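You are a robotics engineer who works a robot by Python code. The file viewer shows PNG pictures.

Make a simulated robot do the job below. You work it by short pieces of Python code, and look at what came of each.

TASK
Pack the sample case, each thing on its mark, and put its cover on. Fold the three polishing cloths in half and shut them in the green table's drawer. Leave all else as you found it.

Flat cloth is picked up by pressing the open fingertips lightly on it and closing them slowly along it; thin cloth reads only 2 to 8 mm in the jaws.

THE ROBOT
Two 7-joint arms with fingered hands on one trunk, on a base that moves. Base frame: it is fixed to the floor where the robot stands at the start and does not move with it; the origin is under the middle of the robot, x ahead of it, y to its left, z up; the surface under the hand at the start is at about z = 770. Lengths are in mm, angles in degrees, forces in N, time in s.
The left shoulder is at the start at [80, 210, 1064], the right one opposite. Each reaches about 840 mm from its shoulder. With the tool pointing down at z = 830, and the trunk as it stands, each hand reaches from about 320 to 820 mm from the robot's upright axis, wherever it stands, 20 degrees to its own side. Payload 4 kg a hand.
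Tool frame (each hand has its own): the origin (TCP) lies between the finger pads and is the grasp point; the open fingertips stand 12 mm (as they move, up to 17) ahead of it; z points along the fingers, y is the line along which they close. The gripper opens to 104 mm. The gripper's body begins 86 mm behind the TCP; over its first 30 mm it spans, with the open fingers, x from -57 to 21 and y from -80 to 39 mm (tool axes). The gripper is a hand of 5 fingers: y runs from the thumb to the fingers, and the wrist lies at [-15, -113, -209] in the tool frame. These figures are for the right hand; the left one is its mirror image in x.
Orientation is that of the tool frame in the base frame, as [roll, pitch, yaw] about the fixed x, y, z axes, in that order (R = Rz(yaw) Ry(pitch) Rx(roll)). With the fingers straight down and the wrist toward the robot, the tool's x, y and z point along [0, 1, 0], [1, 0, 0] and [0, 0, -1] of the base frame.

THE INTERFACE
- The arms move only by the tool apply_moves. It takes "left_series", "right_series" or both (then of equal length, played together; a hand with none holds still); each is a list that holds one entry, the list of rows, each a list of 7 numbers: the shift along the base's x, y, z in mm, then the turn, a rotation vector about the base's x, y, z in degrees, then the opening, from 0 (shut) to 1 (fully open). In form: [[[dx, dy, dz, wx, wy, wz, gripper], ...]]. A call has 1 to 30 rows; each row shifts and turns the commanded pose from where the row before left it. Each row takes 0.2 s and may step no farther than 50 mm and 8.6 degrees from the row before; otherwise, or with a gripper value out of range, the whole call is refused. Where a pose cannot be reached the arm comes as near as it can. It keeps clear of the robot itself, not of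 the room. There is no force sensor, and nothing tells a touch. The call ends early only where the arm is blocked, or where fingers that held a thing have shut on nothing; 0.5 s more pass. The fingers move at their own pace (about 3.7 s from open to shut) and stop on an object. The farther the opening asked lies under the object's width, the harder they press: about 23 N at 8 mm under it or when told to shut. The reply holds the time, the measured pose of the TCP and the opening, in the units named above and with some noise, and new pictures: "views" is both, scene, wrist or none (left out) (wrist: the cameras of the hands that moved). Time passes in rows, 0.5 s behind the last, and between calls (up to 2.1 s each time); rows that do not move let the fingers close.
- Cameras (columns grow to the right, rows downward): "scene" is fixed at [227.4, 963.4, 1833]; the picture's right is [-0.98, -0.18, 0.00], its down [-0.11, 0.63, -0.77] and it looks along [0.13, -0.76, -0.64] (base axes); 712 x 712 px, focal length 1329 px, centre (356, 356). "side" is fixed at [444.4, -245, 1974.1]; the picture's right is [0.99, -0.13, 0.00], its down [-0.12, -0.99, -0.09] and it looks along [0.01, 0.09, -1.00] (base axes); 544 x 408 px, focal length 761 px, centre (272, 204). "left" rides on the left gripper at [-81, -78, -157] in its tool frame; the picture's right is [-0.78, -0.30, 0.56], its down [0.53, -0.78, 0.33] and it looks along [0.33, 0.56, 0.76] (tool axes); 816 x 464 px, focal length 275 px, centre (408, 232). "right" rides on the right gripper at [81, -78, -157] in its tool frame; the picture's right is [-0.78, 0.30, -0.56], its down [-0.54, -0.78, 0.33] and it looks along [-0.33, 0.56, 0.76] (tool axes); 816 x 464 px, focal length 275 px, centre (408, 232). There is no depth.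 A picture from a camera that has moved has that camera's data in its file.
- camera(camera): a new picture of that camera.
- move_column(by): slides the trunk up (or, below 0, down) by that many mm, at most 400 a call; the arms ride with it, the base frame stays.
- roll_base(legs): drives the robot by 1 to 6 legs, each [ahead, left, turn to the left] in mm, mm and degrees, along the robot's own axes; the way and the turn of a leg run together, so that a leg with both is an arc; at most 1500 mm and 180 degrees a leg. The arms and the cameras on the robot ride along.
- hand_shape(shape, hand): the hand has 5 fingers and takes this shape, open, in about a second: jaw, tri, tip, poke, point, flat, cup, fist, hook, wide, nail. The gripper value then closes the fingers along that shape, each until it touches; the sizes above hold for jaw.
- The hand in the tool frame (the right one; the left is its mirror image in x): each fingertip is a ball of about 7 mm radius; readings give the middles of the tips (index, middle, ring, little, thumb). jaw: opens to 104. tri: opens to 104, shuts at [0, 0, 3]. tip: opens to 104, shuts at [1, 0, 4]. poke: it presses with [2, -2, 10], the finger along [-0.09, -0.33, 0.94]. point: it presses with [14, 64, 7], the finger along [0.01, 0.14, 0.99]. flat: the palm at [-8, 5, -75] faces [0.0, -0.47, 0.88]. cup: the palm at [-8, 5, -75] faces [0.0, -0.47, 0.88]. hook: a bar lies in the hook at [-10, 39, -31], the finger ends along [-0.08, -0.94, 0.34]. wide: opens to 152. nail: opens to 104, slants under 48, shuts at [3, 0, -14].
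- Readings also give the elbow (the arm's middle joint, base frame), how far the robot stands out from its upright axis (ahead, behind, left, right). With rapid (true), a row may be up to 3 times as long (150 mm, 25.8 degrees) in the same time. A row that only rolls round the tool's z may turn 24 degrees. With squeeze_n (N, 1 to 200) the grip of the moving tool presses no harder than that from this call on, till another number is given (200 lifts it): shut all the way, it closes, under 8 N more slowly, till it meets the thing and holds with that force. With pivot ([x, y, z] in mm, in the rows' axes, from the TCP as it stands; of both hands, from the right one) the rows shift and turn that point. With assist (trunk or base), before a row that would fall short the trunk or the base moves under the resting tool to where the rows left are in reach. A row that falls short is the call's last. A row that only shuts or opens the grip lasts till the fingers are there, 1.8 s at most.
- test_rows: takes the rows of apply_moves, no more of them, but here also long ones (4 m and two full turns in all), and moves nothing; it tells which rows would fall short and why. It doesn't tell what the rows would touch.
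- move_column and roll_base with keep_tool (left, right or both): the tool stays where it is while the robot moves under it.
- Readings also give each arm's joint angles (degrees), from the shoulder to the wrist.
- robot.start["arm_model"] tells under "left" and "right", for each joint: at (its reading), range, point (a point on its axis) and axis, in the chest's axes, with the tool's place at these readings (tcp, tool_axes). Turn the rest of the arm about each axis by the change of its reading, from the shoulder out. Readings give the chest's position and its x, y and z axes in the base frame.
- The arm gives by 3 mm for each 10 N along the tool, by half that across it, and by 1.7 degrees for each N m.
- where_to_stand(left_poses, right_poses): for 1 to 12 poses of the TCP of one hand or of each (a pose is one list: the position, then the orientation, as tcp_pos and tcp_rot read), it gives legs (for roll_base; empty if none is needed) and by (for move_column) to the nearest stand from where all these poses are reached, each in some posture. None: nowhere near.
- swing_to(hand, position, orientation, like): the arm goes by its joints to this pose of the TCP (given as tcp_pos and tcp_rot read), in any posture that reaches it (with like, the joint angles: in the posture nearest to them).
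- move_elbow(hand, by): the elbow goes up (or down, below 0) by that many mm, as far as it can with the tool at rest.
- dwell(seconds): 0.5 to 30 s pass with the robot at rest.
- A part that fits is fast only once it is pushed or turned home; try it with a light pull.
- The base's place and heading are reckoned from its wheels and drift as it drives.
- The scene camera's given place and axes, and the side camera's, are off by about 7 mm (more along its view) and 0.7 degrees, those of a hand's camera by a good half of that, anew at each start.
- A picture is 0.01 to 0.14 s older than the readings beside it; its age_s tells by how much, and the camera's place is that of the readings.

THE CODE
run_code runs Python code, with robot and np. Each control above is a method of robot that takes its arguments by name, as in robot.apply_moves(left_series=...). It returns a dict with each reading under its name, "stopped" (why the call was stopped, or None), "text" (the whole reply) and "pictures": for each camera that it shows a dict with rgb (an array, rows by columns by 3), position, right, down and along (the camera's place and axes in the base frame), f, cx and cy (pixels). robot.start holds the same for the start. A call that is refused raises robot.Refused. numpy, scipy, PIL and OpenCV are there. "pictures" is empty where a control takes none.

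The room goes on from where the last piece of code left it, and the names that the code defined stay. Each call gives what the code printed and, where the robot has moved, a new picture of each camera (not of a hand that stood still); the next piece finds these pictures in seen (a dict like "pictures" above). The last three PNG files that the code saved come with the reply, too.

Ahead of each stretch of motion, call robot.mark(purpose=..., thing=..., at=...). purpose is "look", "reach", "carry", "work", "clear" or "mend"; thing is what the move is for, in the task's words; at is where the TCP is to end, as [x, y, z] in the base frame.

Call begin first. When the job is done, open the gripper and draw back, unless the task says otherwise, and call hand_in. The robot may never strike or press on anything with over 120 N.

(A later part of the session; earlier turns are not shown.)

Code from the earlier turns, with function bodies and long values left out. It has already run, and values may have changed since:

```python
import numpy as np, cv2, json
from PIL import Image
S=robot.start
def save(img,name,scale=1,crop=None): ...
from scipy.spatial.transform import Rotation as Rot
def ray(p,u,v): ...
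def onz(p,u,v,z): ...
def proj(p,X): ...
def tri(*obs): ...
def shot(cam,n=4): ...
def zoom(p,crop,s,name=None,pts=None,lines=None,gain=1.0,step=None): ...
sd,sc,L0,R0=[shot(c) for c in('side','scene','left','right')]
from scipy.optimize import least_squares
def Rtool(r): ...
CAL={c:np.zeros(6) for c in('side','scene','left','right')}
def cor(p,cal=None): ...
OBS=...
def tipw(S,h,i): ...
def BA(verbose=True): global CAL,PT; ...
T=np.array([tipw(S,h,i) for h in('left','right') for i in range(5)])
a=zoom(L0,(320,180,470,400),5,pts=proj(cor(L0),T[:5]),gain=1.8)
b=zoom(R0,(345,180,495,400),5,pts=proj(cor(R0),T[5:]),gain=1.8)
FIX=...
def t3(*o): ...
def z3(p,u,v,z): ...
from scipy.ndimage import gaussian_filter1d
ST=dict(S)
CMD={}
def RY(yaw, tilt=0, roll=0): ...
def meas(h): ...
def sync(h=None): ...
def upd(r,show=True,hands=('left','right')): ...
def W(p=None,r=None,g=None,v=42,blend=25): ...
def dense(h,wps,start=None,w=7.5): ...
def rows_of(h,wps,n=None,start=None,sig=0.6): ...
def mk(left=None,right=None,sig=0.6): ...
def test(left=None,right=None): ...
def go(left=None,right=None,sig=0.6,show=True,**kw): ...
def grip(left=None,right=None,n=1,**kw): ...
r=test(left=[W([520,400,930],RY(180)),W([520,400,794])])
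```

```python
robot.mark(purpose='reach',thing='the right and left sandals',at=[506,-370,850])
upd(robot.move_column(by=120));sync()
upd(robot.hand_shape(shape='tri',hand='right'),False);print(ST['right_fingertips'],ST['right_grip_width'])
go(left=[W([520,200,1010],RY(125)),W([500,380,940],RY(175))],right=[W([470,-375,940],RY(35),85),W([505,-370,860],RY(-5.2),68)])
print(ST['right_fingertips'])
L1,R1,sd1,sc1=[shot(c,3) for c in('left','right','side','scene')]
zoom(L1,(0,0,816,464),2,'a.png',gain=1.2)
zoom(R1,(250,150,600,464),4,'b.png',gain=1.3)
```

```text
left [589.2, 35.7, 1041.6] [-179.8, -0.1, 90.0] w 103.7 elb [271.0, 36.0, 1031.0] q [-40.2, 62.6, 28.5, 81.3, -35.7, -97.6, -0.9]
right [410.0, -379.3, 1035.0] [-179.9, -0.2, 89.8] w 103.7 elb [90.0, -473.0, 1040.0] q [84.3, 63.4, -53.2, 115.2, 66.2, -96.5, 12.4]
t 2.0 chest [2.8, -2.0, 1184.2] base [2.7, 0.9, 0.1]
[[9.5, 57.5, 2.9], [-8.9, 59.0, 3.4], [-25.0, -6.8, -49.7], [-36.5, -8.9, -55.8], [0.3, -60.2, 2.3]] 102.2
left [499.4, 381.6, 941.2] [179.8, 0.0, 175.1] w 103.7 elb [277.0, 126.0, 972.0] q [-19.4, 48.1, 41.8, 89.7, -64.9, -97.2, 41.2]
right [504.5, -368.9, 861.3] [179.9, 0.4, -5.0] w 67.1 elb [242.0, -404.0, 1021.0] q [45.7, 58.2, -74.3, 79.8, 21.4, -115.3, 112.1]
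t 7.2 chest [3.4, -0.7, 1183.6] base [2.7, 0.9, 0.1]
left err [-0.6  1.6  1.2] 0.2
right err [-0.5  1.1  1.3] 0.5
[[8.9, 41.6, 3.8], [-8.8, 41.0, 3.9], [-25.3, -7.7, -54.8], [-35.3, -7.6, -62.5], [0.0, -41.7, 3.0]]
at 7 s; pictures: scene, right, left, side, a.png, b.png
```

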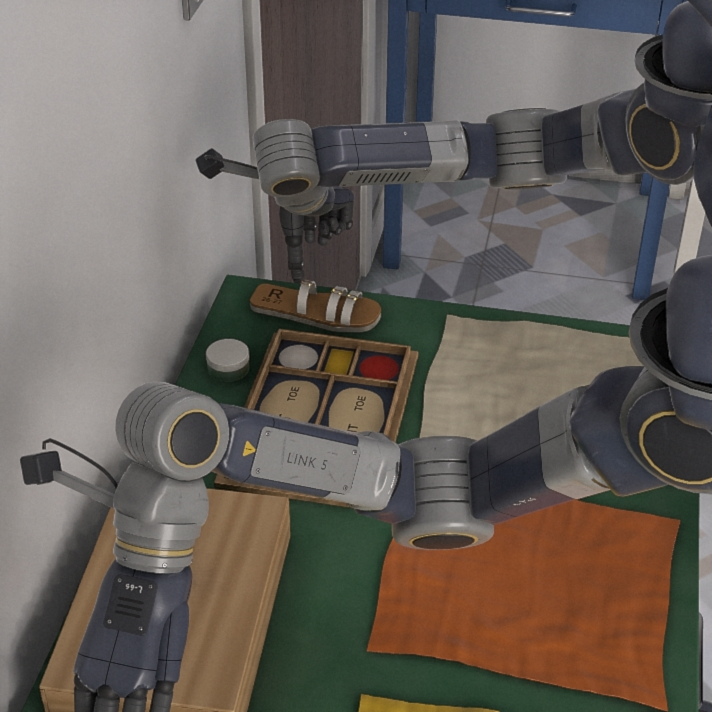

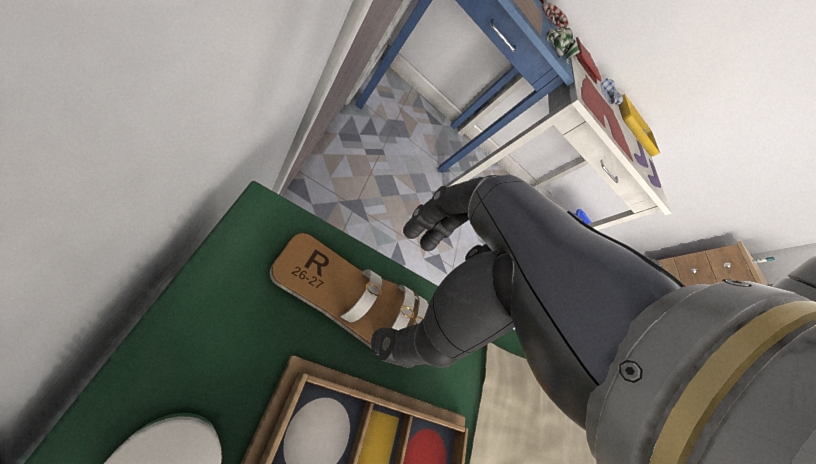

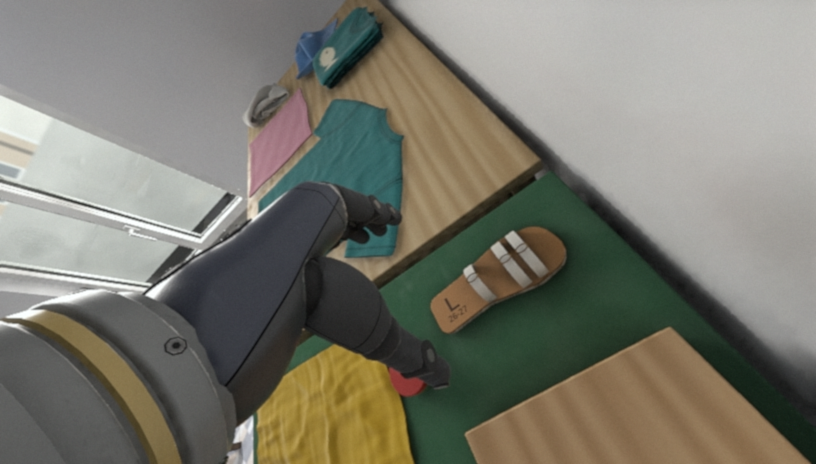

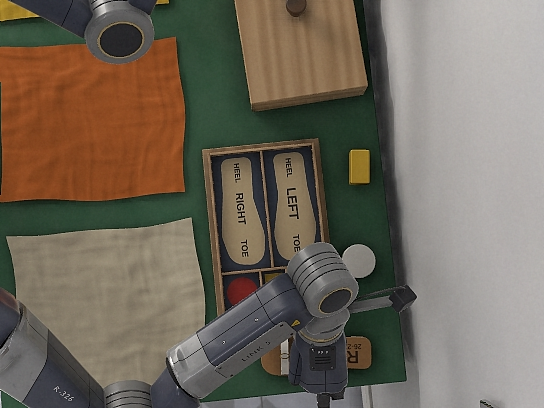

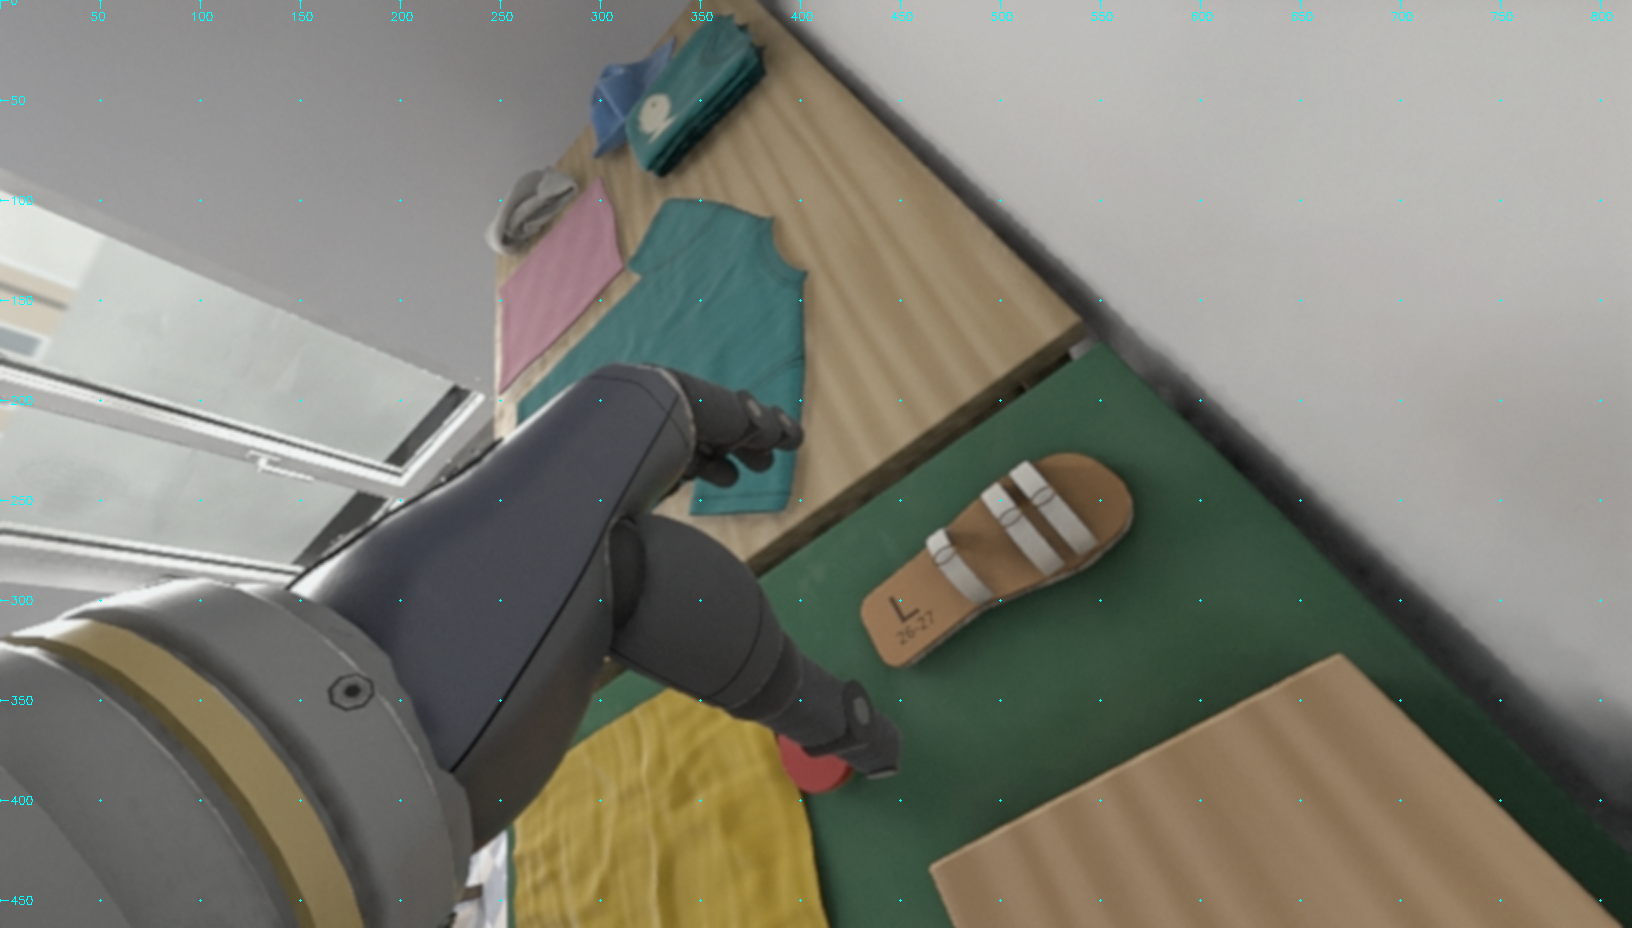

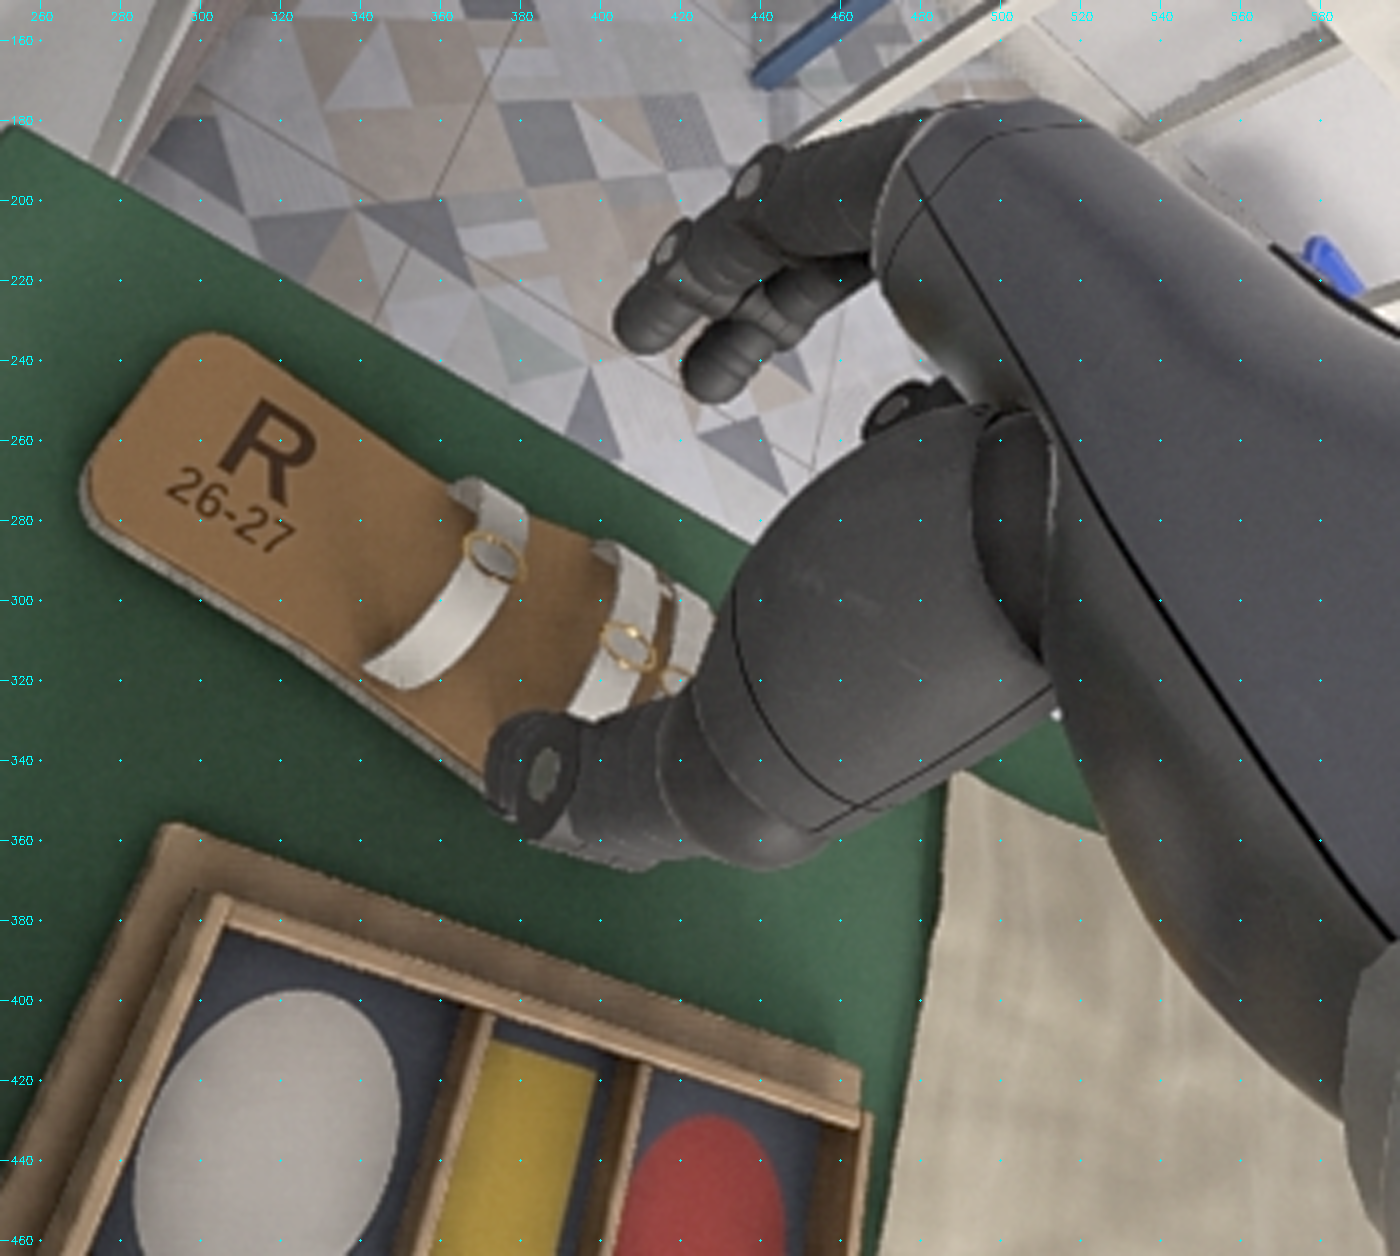

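```python
for n,uv in dict(b3=(373.5,289),b2=(407,311.5),FR=(291,355),rFR=(303,373.5),tc=(253.5,180.5),bc=(488,342.5)).items(): OBS[n].append((R1,*uv))
OBS['tc'].append((sc1,227,275))
OBS['Rl']=[(sd,352.5,357),(R0,386,210.5),(R1,317,263)]
OBS['knob'].append((sd1,296,4))
OBS['cvFL']=[(sc,39.5,686.5),(L1,669.5,327)]
T1=np.array([tipw(ST,'right',i) for i in range(5)])
FIX+=[(R1,411.5,230.5,T1[0],1.2),(R1,428.5,242.5,T1[1],1.2)]
BA()
zoom(L1,(370,210,590,410),6,'a.png',gain=1.3)
zoom(sc1,(200,250,440,400),6,'b.png',gain=1.3,pts=proj(cor(sc1),T1))
zoom(sd1,(250,320,390,408),8,'c.png',gain=1.3)
```

```text
{'side': [0.61, -2.64, 4.8, 0.38, 0.0, 0.48], 'scene': [7.13, 3.21, -3.82, 0.04, 0.51, 0.15], 'left': [1.1, -0.67, -3.61, -0.06, 0.18, -0.34], 'right': [0.3, 2.91, 0.81, 0.49, -0.23, -0.24]} 24.01156877885891
NL [360.9 -31.5 780.8] [0.3, 0.2]
FL [546.1 -38.1 779.2] [0.4, 0.3, 0.4]
NR [ 352.1 -304.3  778.3] [0.3, 0.1, 0.2]
FR [ 538.2 -310.5  776.4] [0.5, 0.2, 0.1]
rFL [536.2 -46.5 793.4] [0.5, 0.4, 0.5, 0.2]
rFR [ 528.8 -300.8  792.8] [0.3, 0.2, 0.0]
Lc [ 485.9 -112.   780.5] [0.8, 0.6, 0.1, 0.2]
Lt [ 499.1 -112.5  780.2] [0.3, 0.3, 0.3, 0.2]
Tb [ 484.  -155.1  780. ] [0.5, 0.7, 0.3, 0.4]
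O1 [ 489.4 -198.5  780.4] [0.2, 0.4, 0.4]
O2 [ 407.6 -195.6  780.1] [0.2, 0.1]
red [ 395.  -262.3  778.2] [0.5, 0.2]
wht [ 496.7 -265.9  778.9] [0.3, 0.2]
b1 [ 447.2 -365.4  805.4] [0.2, 0.4, 0.2]
b2 [ 467.  -367.5  809.6] [0.2, 0.1, 0.1, 0.1]
b3 [ 506.8 -370.7  815.6] [0.3, 0.6, 0.2, 0.4]
cvFR [627.4  23.8 830.8] [0.4, 0.3, 0.2]
cvNR [447.4  20.1 830.3] [0.4, 0.2]
cbFR [628.7  24.  767.3] [0.4, 0.3]
cbNR [447.5  20.2 772. ] [0.1, 0.0]
yc [338.6 212.5 779.9] [0.1, 0.0]
bc [ 325.7 -386.8  775.7] [0.1, 0.6, 0.6, 0.8]
tin [ 578.3 -238.   798.7] [0.7, 0.2, 0.6]
tc [ 629.3 -431.2  770.1] [0.6, 0.3, 0.4, 0.3]
knob [534.6 154.3 860.5] [0.3, 0.1, 0.2]
Rl [ 551.  -382.5  784.1] [0.5, 0.3, 0.3]
cvFL [620.2 292.5 833.8] [0.2, 0.1]
at 7 s; pictures: a.png, b.png, c.png
```

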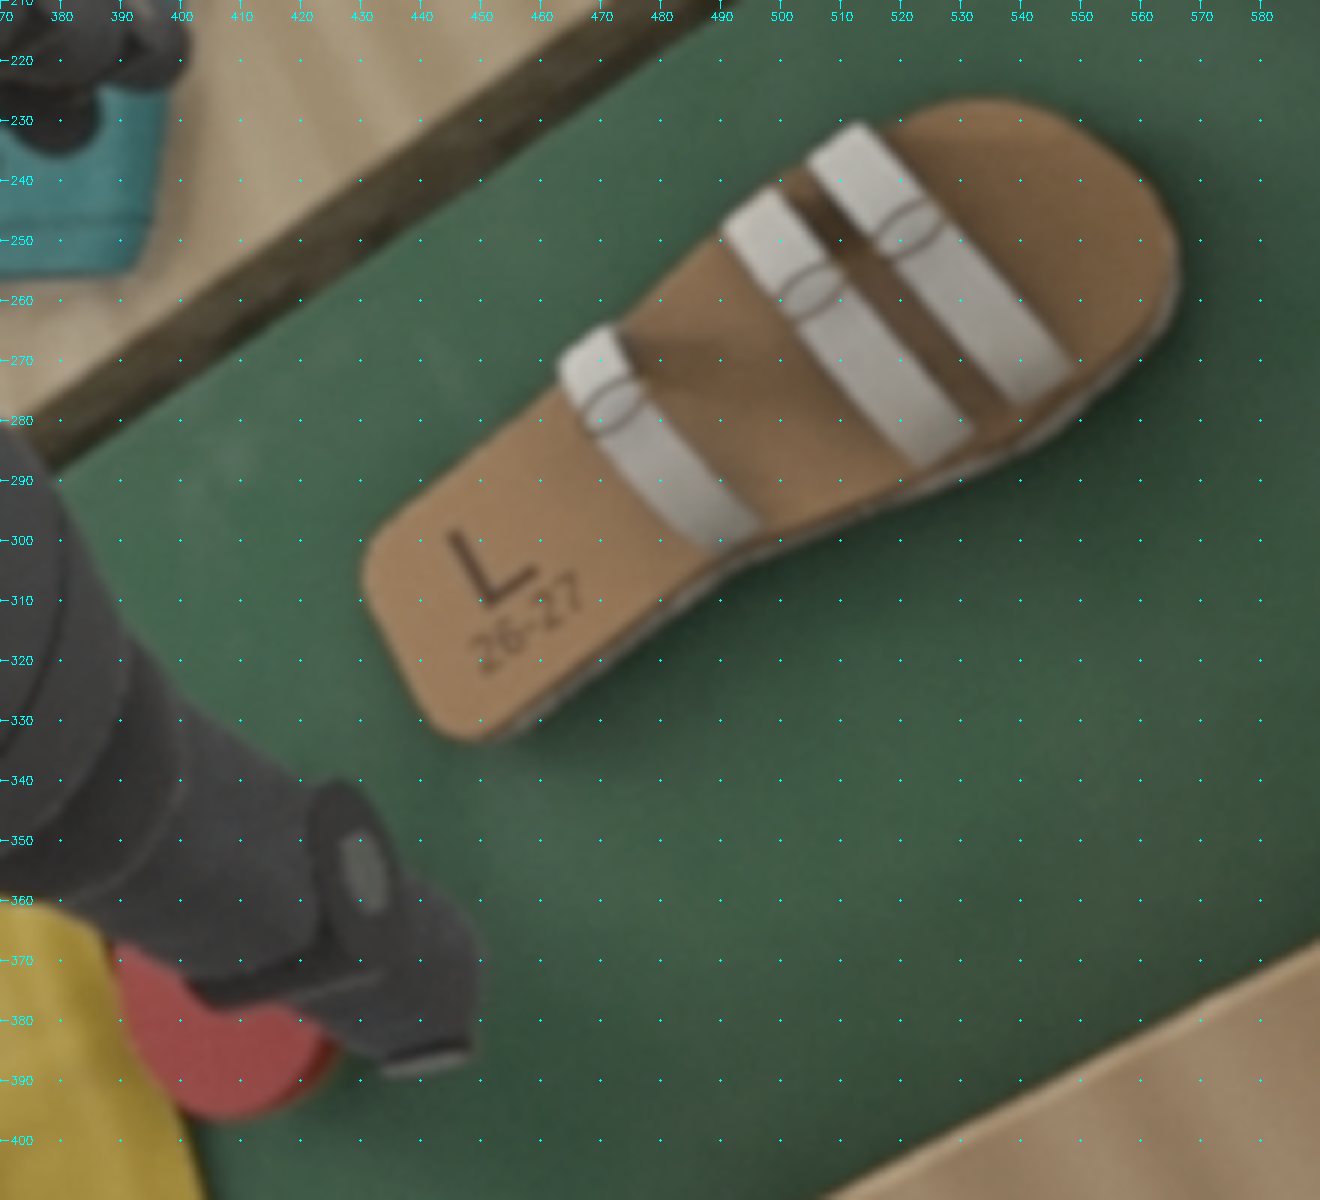

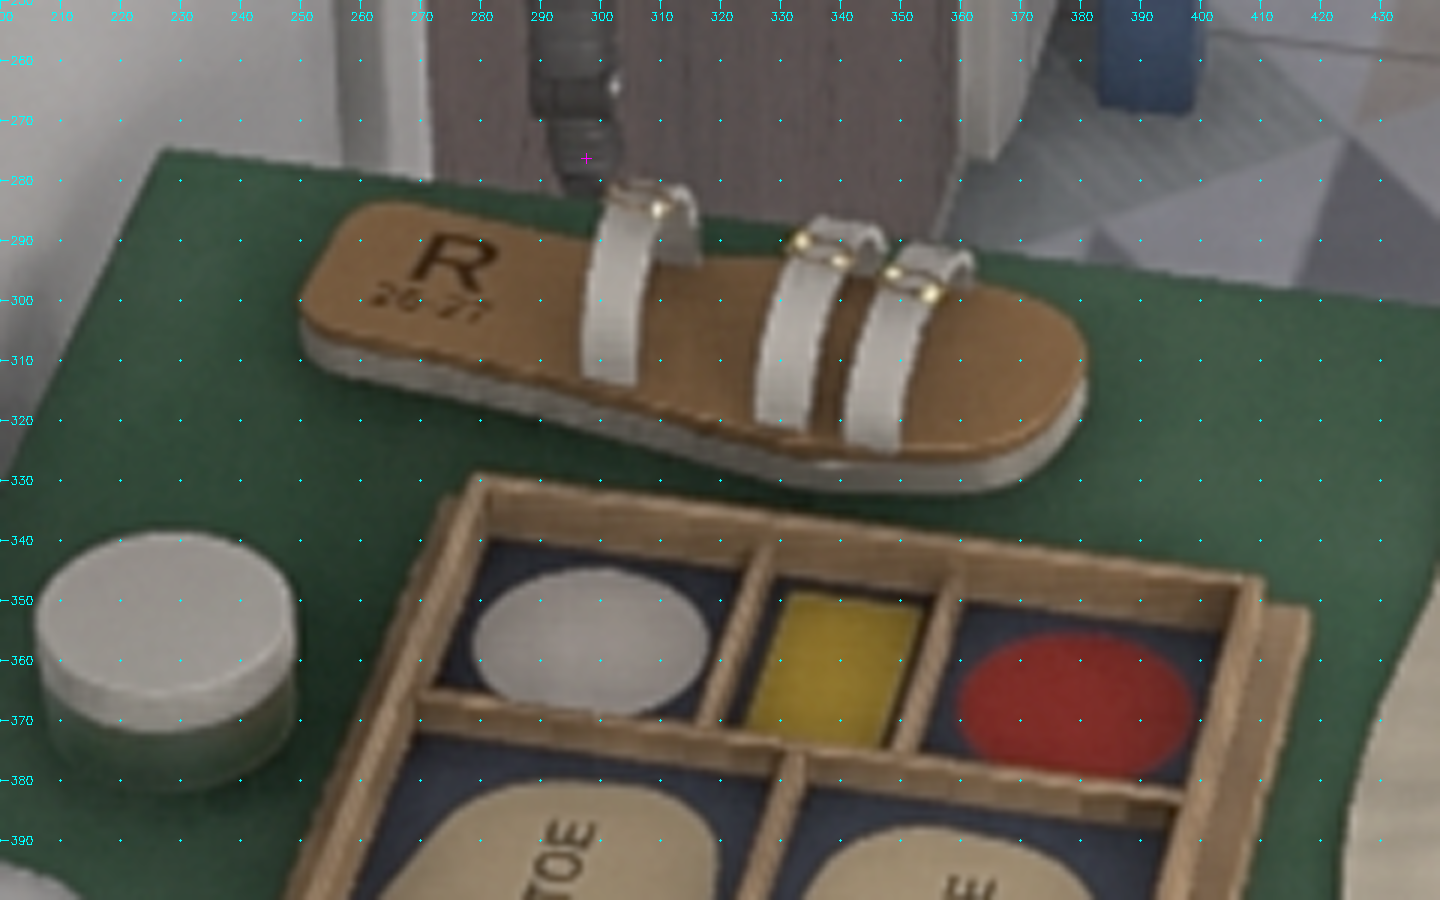

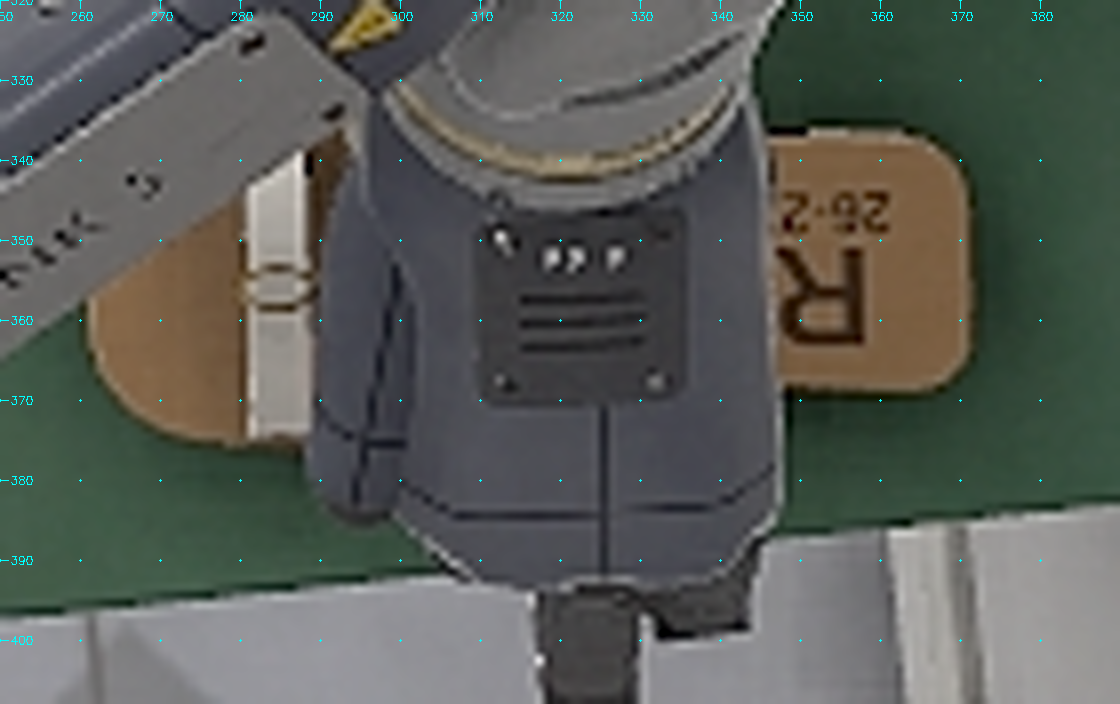

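```python
def ortho(p,box,z,s=4,name=None,pts=None,lines=None,gain=1.3,step=20,raw=False):
    # picture: right = +x, up = +y
    x0,x1,y0,y1=box
    xs=x0+(np.arange(int((x1-x0)*s))+.5)/s;ys=y1-(np.arange(int((y1-y0)*s))+.5)/s
    X,Y=np.meshgrid(xs,ys);q=cor(p);G=np.stack([X,Y,np.full_like(X,z)],-1)
    uv=proj(q,G)-.5;uv[(G-q['position'])@q['along']<1]=-99
    b=cv2.remap(p['rgb'],uv[...,0].astype('f4'),uv[...,1].astype('f4'),cv2.INTER_CUBIC)
    if raw: return b,X,Y
    b=np.clip(255*(b/255.)**(1/gain),0,255).astype(np.uint8)
    f=lambda x,y:(int((x-x0)*s),int((y1-y)*s))
    for x in range(-(-x0//step)*step,x1,step):
        cv2.putText(b,str(x),(f(x,0)[0]-12,14),0,.36,(0,255,255),1)
        for y in range(-(-y0//step)*step,y1,step): cv2.circle(b,f(x,y),1,(0,255,255),-1)
    for y in range(-(-y0//step)*step,y1,step): cv2.putText(b,str(y),(2,f(0,y)[1]+4),0,.36,(0,255,255),1)
    if pts is not None:
        for q in pts: cv2.drawMarker(b,f(q[0],q[1]),(255,0,255),cv2.MARKER_CROSS,12,1)
    if lines is not None:
        for l in lines: cv2.polylines(b,[np.int32([f(q[0],q[1]) for q in l])],True,(255,0,255),1,cv2.LINE_AA)
    if name: Image.fromarray(b).save(name)
    return b
b,X,Y=ortho(sd,(360,540,-235,-40),780,4,raw=True)
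m=((b[...,0].astype(int)-b[...,2])>15).astype(np.uint8)
m=cv2.morphologyEx(m,cv2.MORPH_OPEN,cv2.getStructuringElement(2,(5,5)))
n,lab=cv2.connectedComponents(m)
MARK={}
for k,(x,y) in dict(R=(395,-100),L=(478,-100)).items():
    mm=(lab==lab[int((-40-y)*4),int((x-360)*4)]).astype(np.uint8)
    c=max(cv2.findContours(mm,cv2.RETR_EXTERNAL,cv2.CHAIN_APPROX_NONE)[0],key=len)[:,0]
    mm=cv2.fillPoly(np.zeros_like(mm),[c],1);mm=cv2.morphologyEx(mm,cv2.MORPH_OPEN,cv2.getStructuringElement(2,(61,61)))
    c=max(cv2.findContours(mm,cv2.RETR_EXTERNAL,cv2.CHAIN_APPROX_NONE)[0],key=len)[:,0]
    MARK[k]=np.stack([X[c[:,1],c[:,0]],Y[c[:,1],c[:,0]]],1)
ortho(sd,(340,640,-420,-20),780,3,'a.png',lines=MARK.values())
from scipy.spatial import cKDTree
def R2(a): a=np.radians(a);return np.array([[np.cos(a),-np.sin(a)],[np.sin(a),np.cos(a)]])
def fit_outline(pts,k,x0):
    # find rotation a and centre c such that the mark (about its mean) lies on pts
    M=MARK[k];c0=M.mean(0);tr=cKDTree(M-c0)
    s=least_squares(lambda x:tr.query((np.array(pts)[:,:2]-x[:2])@R2(x[2]))[0],x0,loss='soft_l1',diff_step=1e-3)
    return s.x,(M-c0)@R2(s.x[2]).T+s.x[:2],np.abs(s.fun).mean()
pr=[z3(sd,u,v,784) for u,v in[(261,357),(263.5,345),(270,338),(280,333.6),(292,332.2),(305,333),(315,334.6),(340,336.3),(360,336.5),(369,340),(371.5,350),(371.5,362),(364,368.8),(345,368.6),(332,368.6),(263,368),(272,374),(285,376)]]
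xR,oR,e=fit_outline(pr,'R',[495,-371,-93]);print(xR,e)
pl=[z3(L1,u,v,784) for u,v in[(430,306),(433,298),(445,289),(460,277.5),(480,259),(488,251),(502,239),(522,229),(535,226.3),(550,230),(562,241),(565.5,252),(561,265),(550,275),(536,284),(515,292.5),(492,302.5),(475,314),(456,329),(447,332.5),(440,327),(434,316)]]
xL,oL,e=fit_outline(pl,'L',[520,420,95]);print(xL,e)
a=ortho(R1,(390,610,-420,-320),784,5,lines=[oR]);b=ortho(sc1,(390,610,-420,-320),784,5,lines=[oR]);Image.fromarray(np.vstack([a,b])).save('b.png')
ortho(L1,(320,660,280,560),784,4,'c.png',lines=[oL])
print('L strap3',z3(L1,472,277.8,815.6),z3(L1,493,300.5,784),'red',z3(L1,408,376,799))
print('R strap3',z3(R1,346.5,319,784),z3(sc1,301.5,313.5,784),z3(R1,365,271.5,784),z3(sc1,317,294,784))
```

```text
[ 496.6 -370.3  -95.5] 0.8399090040480905
[525.5 406.2  94.6] 0.6363096100277951
L strap3 [514.8 408.1 815.6] [515.2 384.7 784. ] red [385.9 358.9 799. ]
R strap3 [ 508.6 -348.4  784. ] [ 509.4 -348.2  784. ] [ 507.1 -394.7  784. ] [ 497.6 -392.3  784. ]
at 7 s; pictures: a.png, b.png, c.png
```

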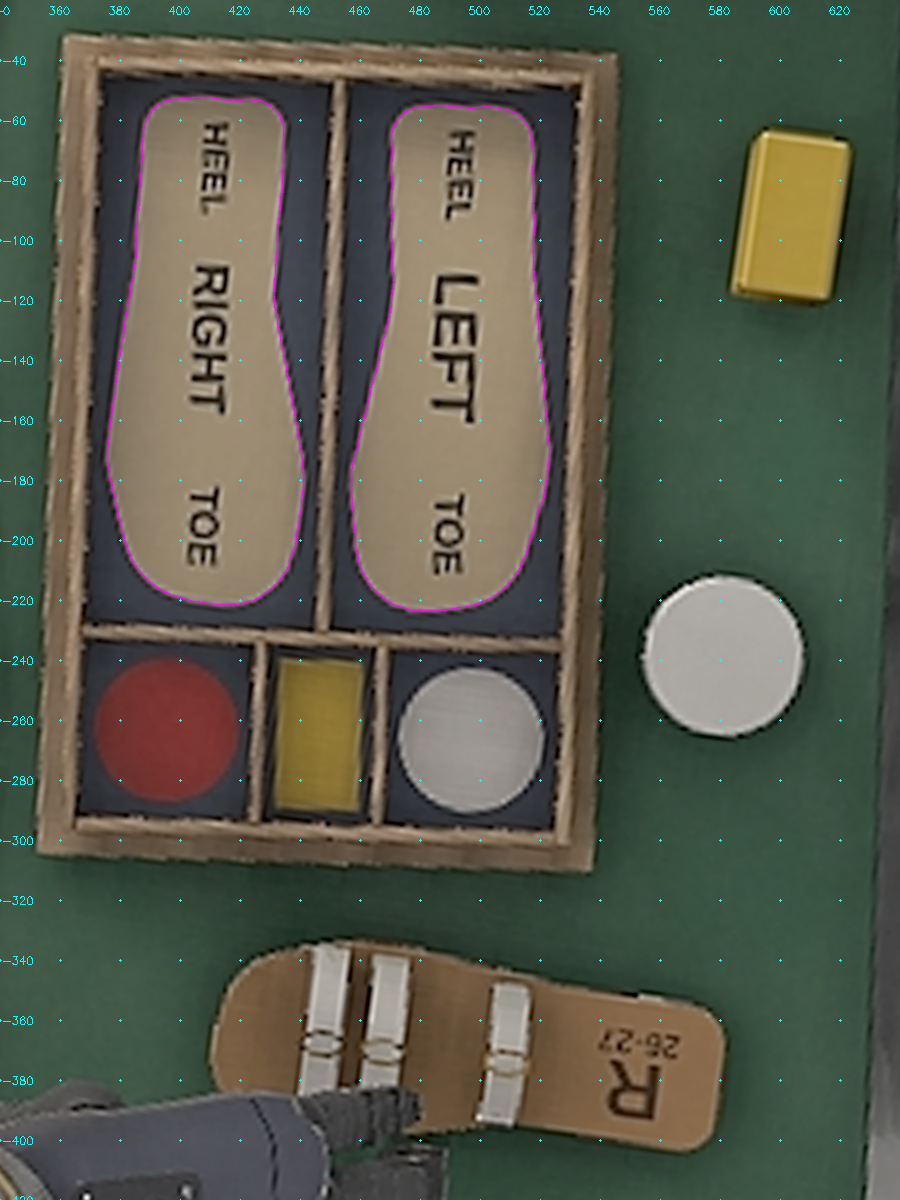

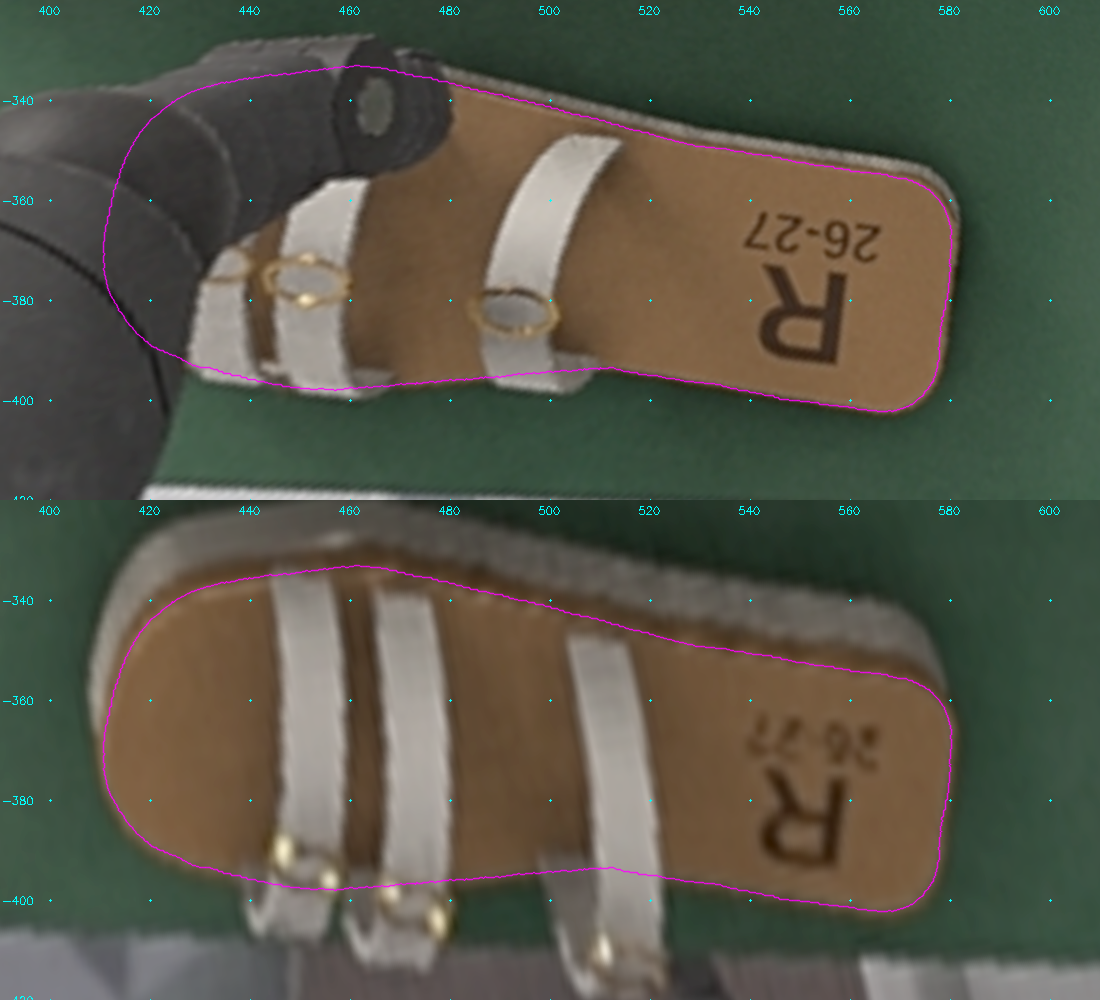

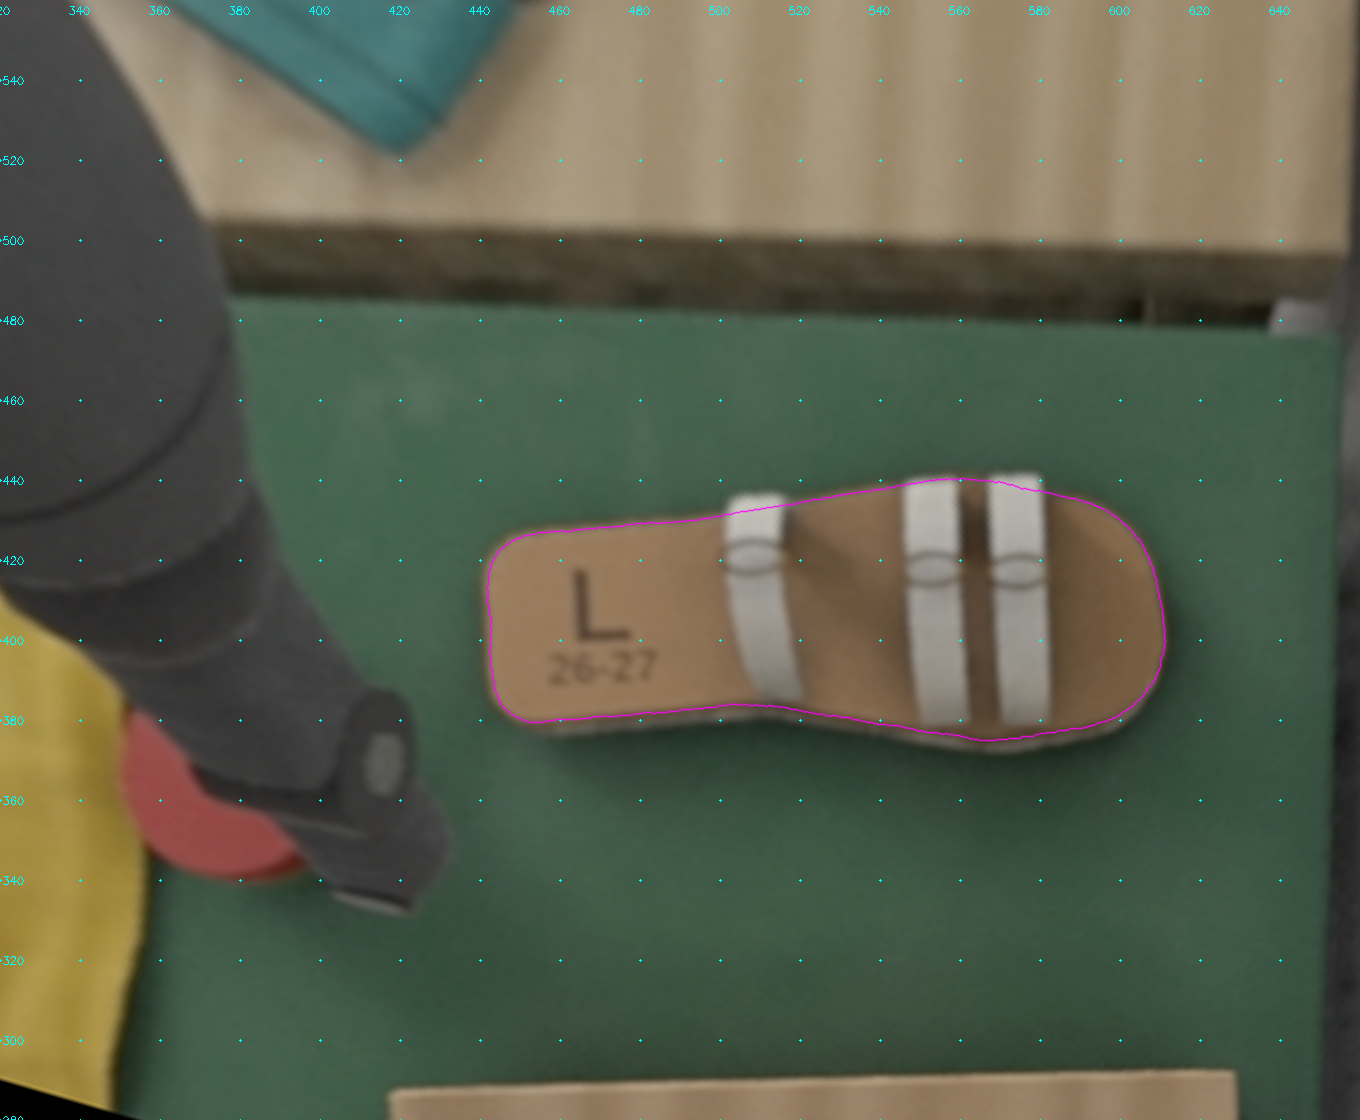

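```python
robot.mark(purpose='reach',thing='the right sandal',at=[506.5,-370.5,796])
go(right=[W([506.7,-371,815],RY(-7),62,v=30),W([506.7,-371,795],v=12)])
grip(right=20,squeeze_n=9)
R2_=shot('right',2)
zoom(R2_,(250,150,600,464),4,'b.png',gain=1.4)
```

```text
right [506.2, -369.6, 797.2] [179.7, 0.0, -7.0] w 61.2 elb [235.0, -390.0, 1000.0] q [44.6, 53.0, -77.5, 72.6, 18.2, -107.4, 116.2]
t 8.5 chest [3.3, -0.6, 1183.7] base [2.7, 0.9, 0.1]
right err [-0.5  1.4  2.2] 0.3
right [506.0, -369.3, 797.1] [179.7, 0.0, -7.0] w 39.4 elb [235.0, -390.0, 999.0] q [44.6, 52.9, -77.5, 72.7, 18.2, -107.4, 116.2]
t 9.8 chest [3.4, -0.7, 1183.7] base [2.7, 0.9, 0.1]
[[9.1, 28.1, 3.6], [-8.5, 25.0, 2.7], [-26.2, -7.8, -59.6], [-35.9, -7.1, -65.3], [0.2, -26.5, 2.6]]
at 10 s; pictures: scene, right, side, b.png
```

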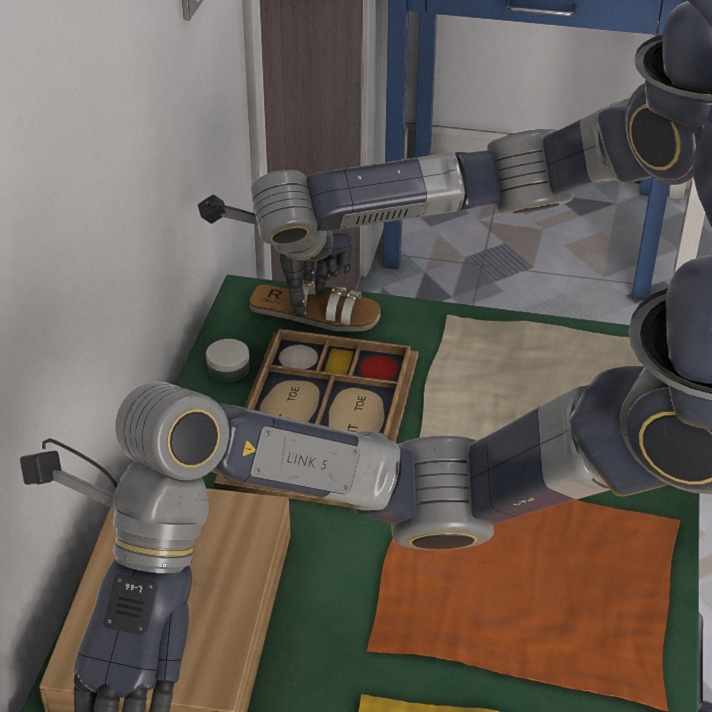

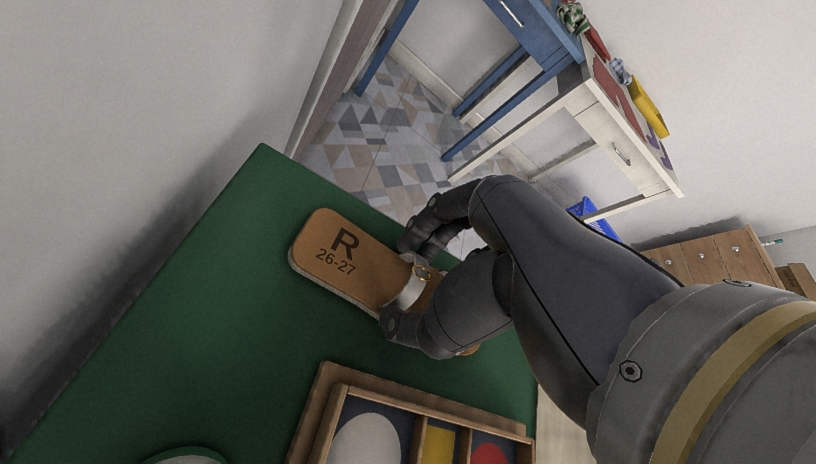

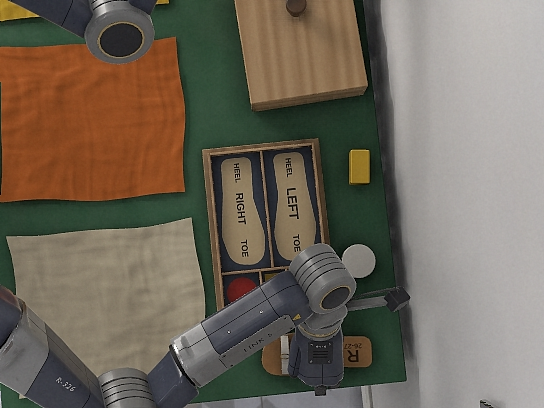

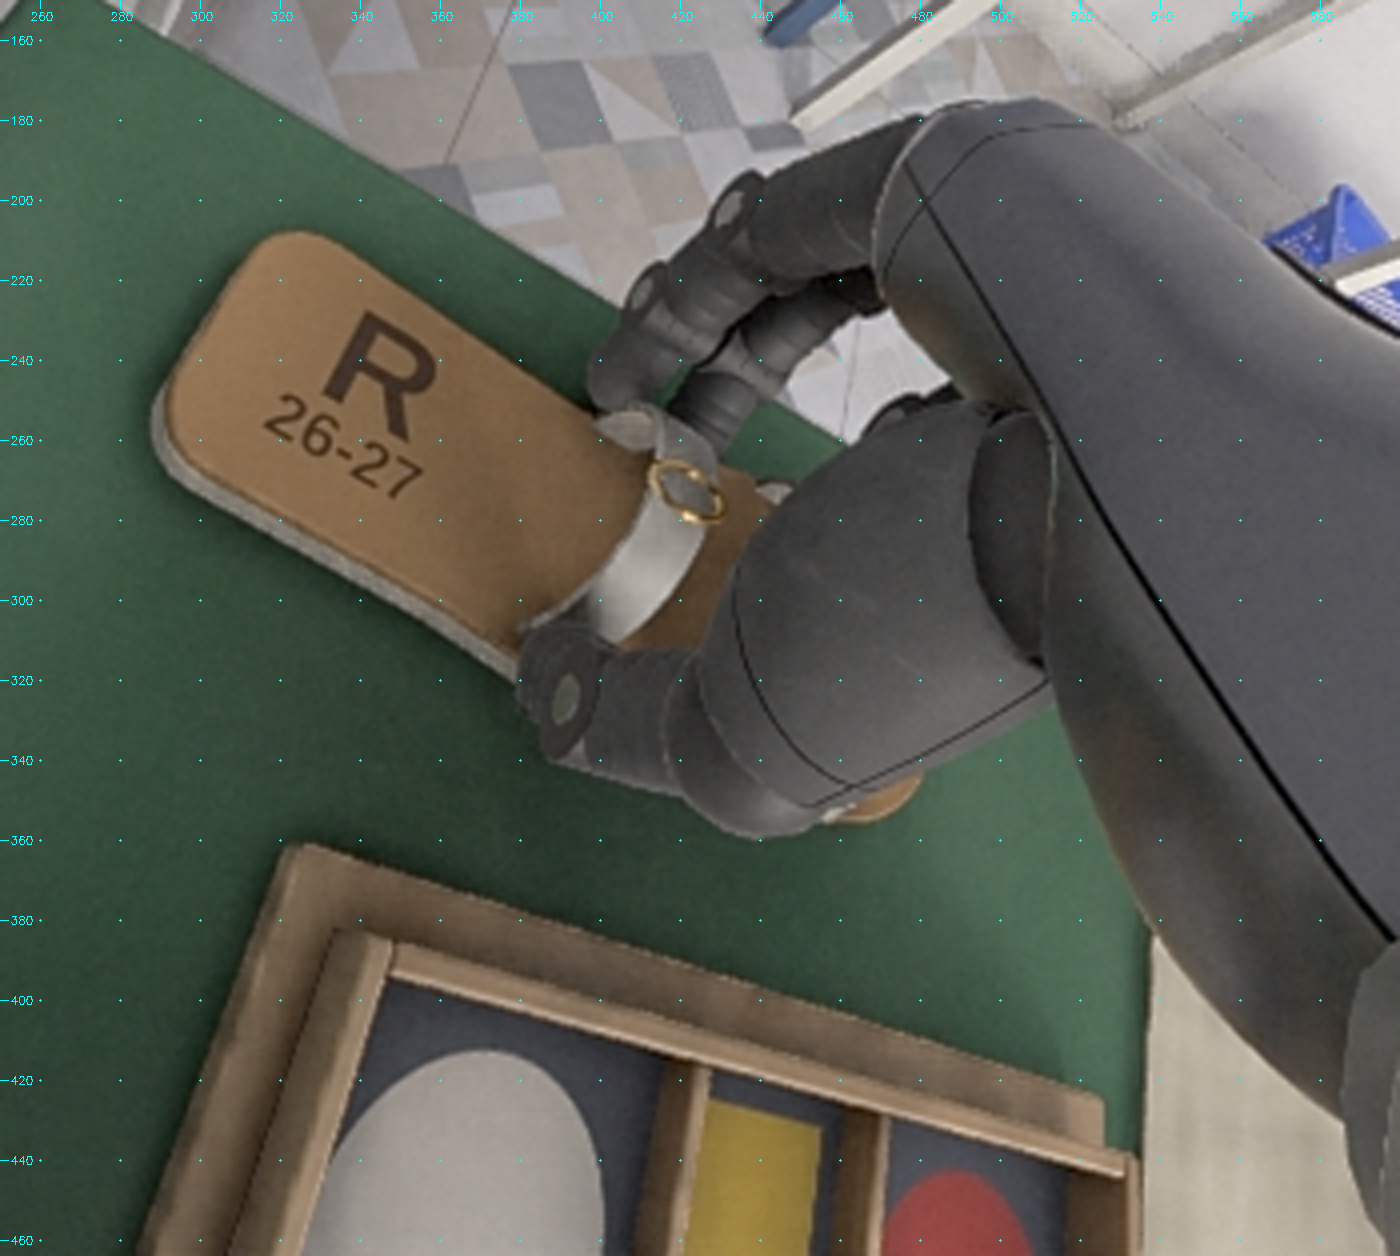

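```python
sync('right')
pg,rg=meas('right')
def heel_pts(p,z,L): return [z3(p,u,v,z) for u,v in L]
pr2=heel_pts(R2_,784,[(291.3,254),(296,240),(310,217),(323,207.3),(335,210),(360,227),(390,247.5),(297,265),(320,278),(350,296),(375,311),(478,346.5),(466,355.5)])
x2,o2,e=fit_outline(pr2,'R',xR);print(x2,e)
def target(k,x,p,yaw):
    c0=MARK[k].mean(0);return np.r_[R2(-x[2])@(p[:2]-x[:2])+c0],yaw-x[2]
tR,yR=target('R',x2,pg,-7);print(tR,yR)
robot.mark(purpose='carry',thing='the right sandal',at=[*tR,807])
go(right=[W(pg+[0,0,55],v=25),W([455,-240,870],RY(40)),W([*tR,850],RY(yR)),W([*tR,830],v=20)])
R3,sd3,sc3=[shot(c,2) for c in('right','side','scene')]
dz=meas('right')[0][2]-pg[2];print(dz,ST['right_fingertips'])
a=[ortho(p,(350,480,-250,-30),784+dz,4,lines=[MARK['R']]) for p in(R3,sd3,sc3)];Image.fromarray(np.hstack(a)).save('a.png')
```

```text
[ 498.2 -371.1  -94. ] 0.2517425789118559
[ 407.1 -128.4] 87.00770501066941
right [406.5, -128.6, 830.4] [-179.6, 0.1, 87.1] w 33.9 elb [216.0, -428.0, 1028.0] q [53.8, 57.2, -111.6, 120.0, 15.6, -81.6, 78.1]
t 13.9 chest [3.0, -0.4, 1184.1] base [2.7, 0.9, 0.1]
33.299999999999955 [[8.4, 25.8, 4.1], [-9.1, 21.0, 3.3], [-24.8, -4.3, -66.3], [-37.1, -4.9, -71.4], [1.4, -24.6, 3.1]]
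at 14 s; pictures: scene, right, side, a.png
```

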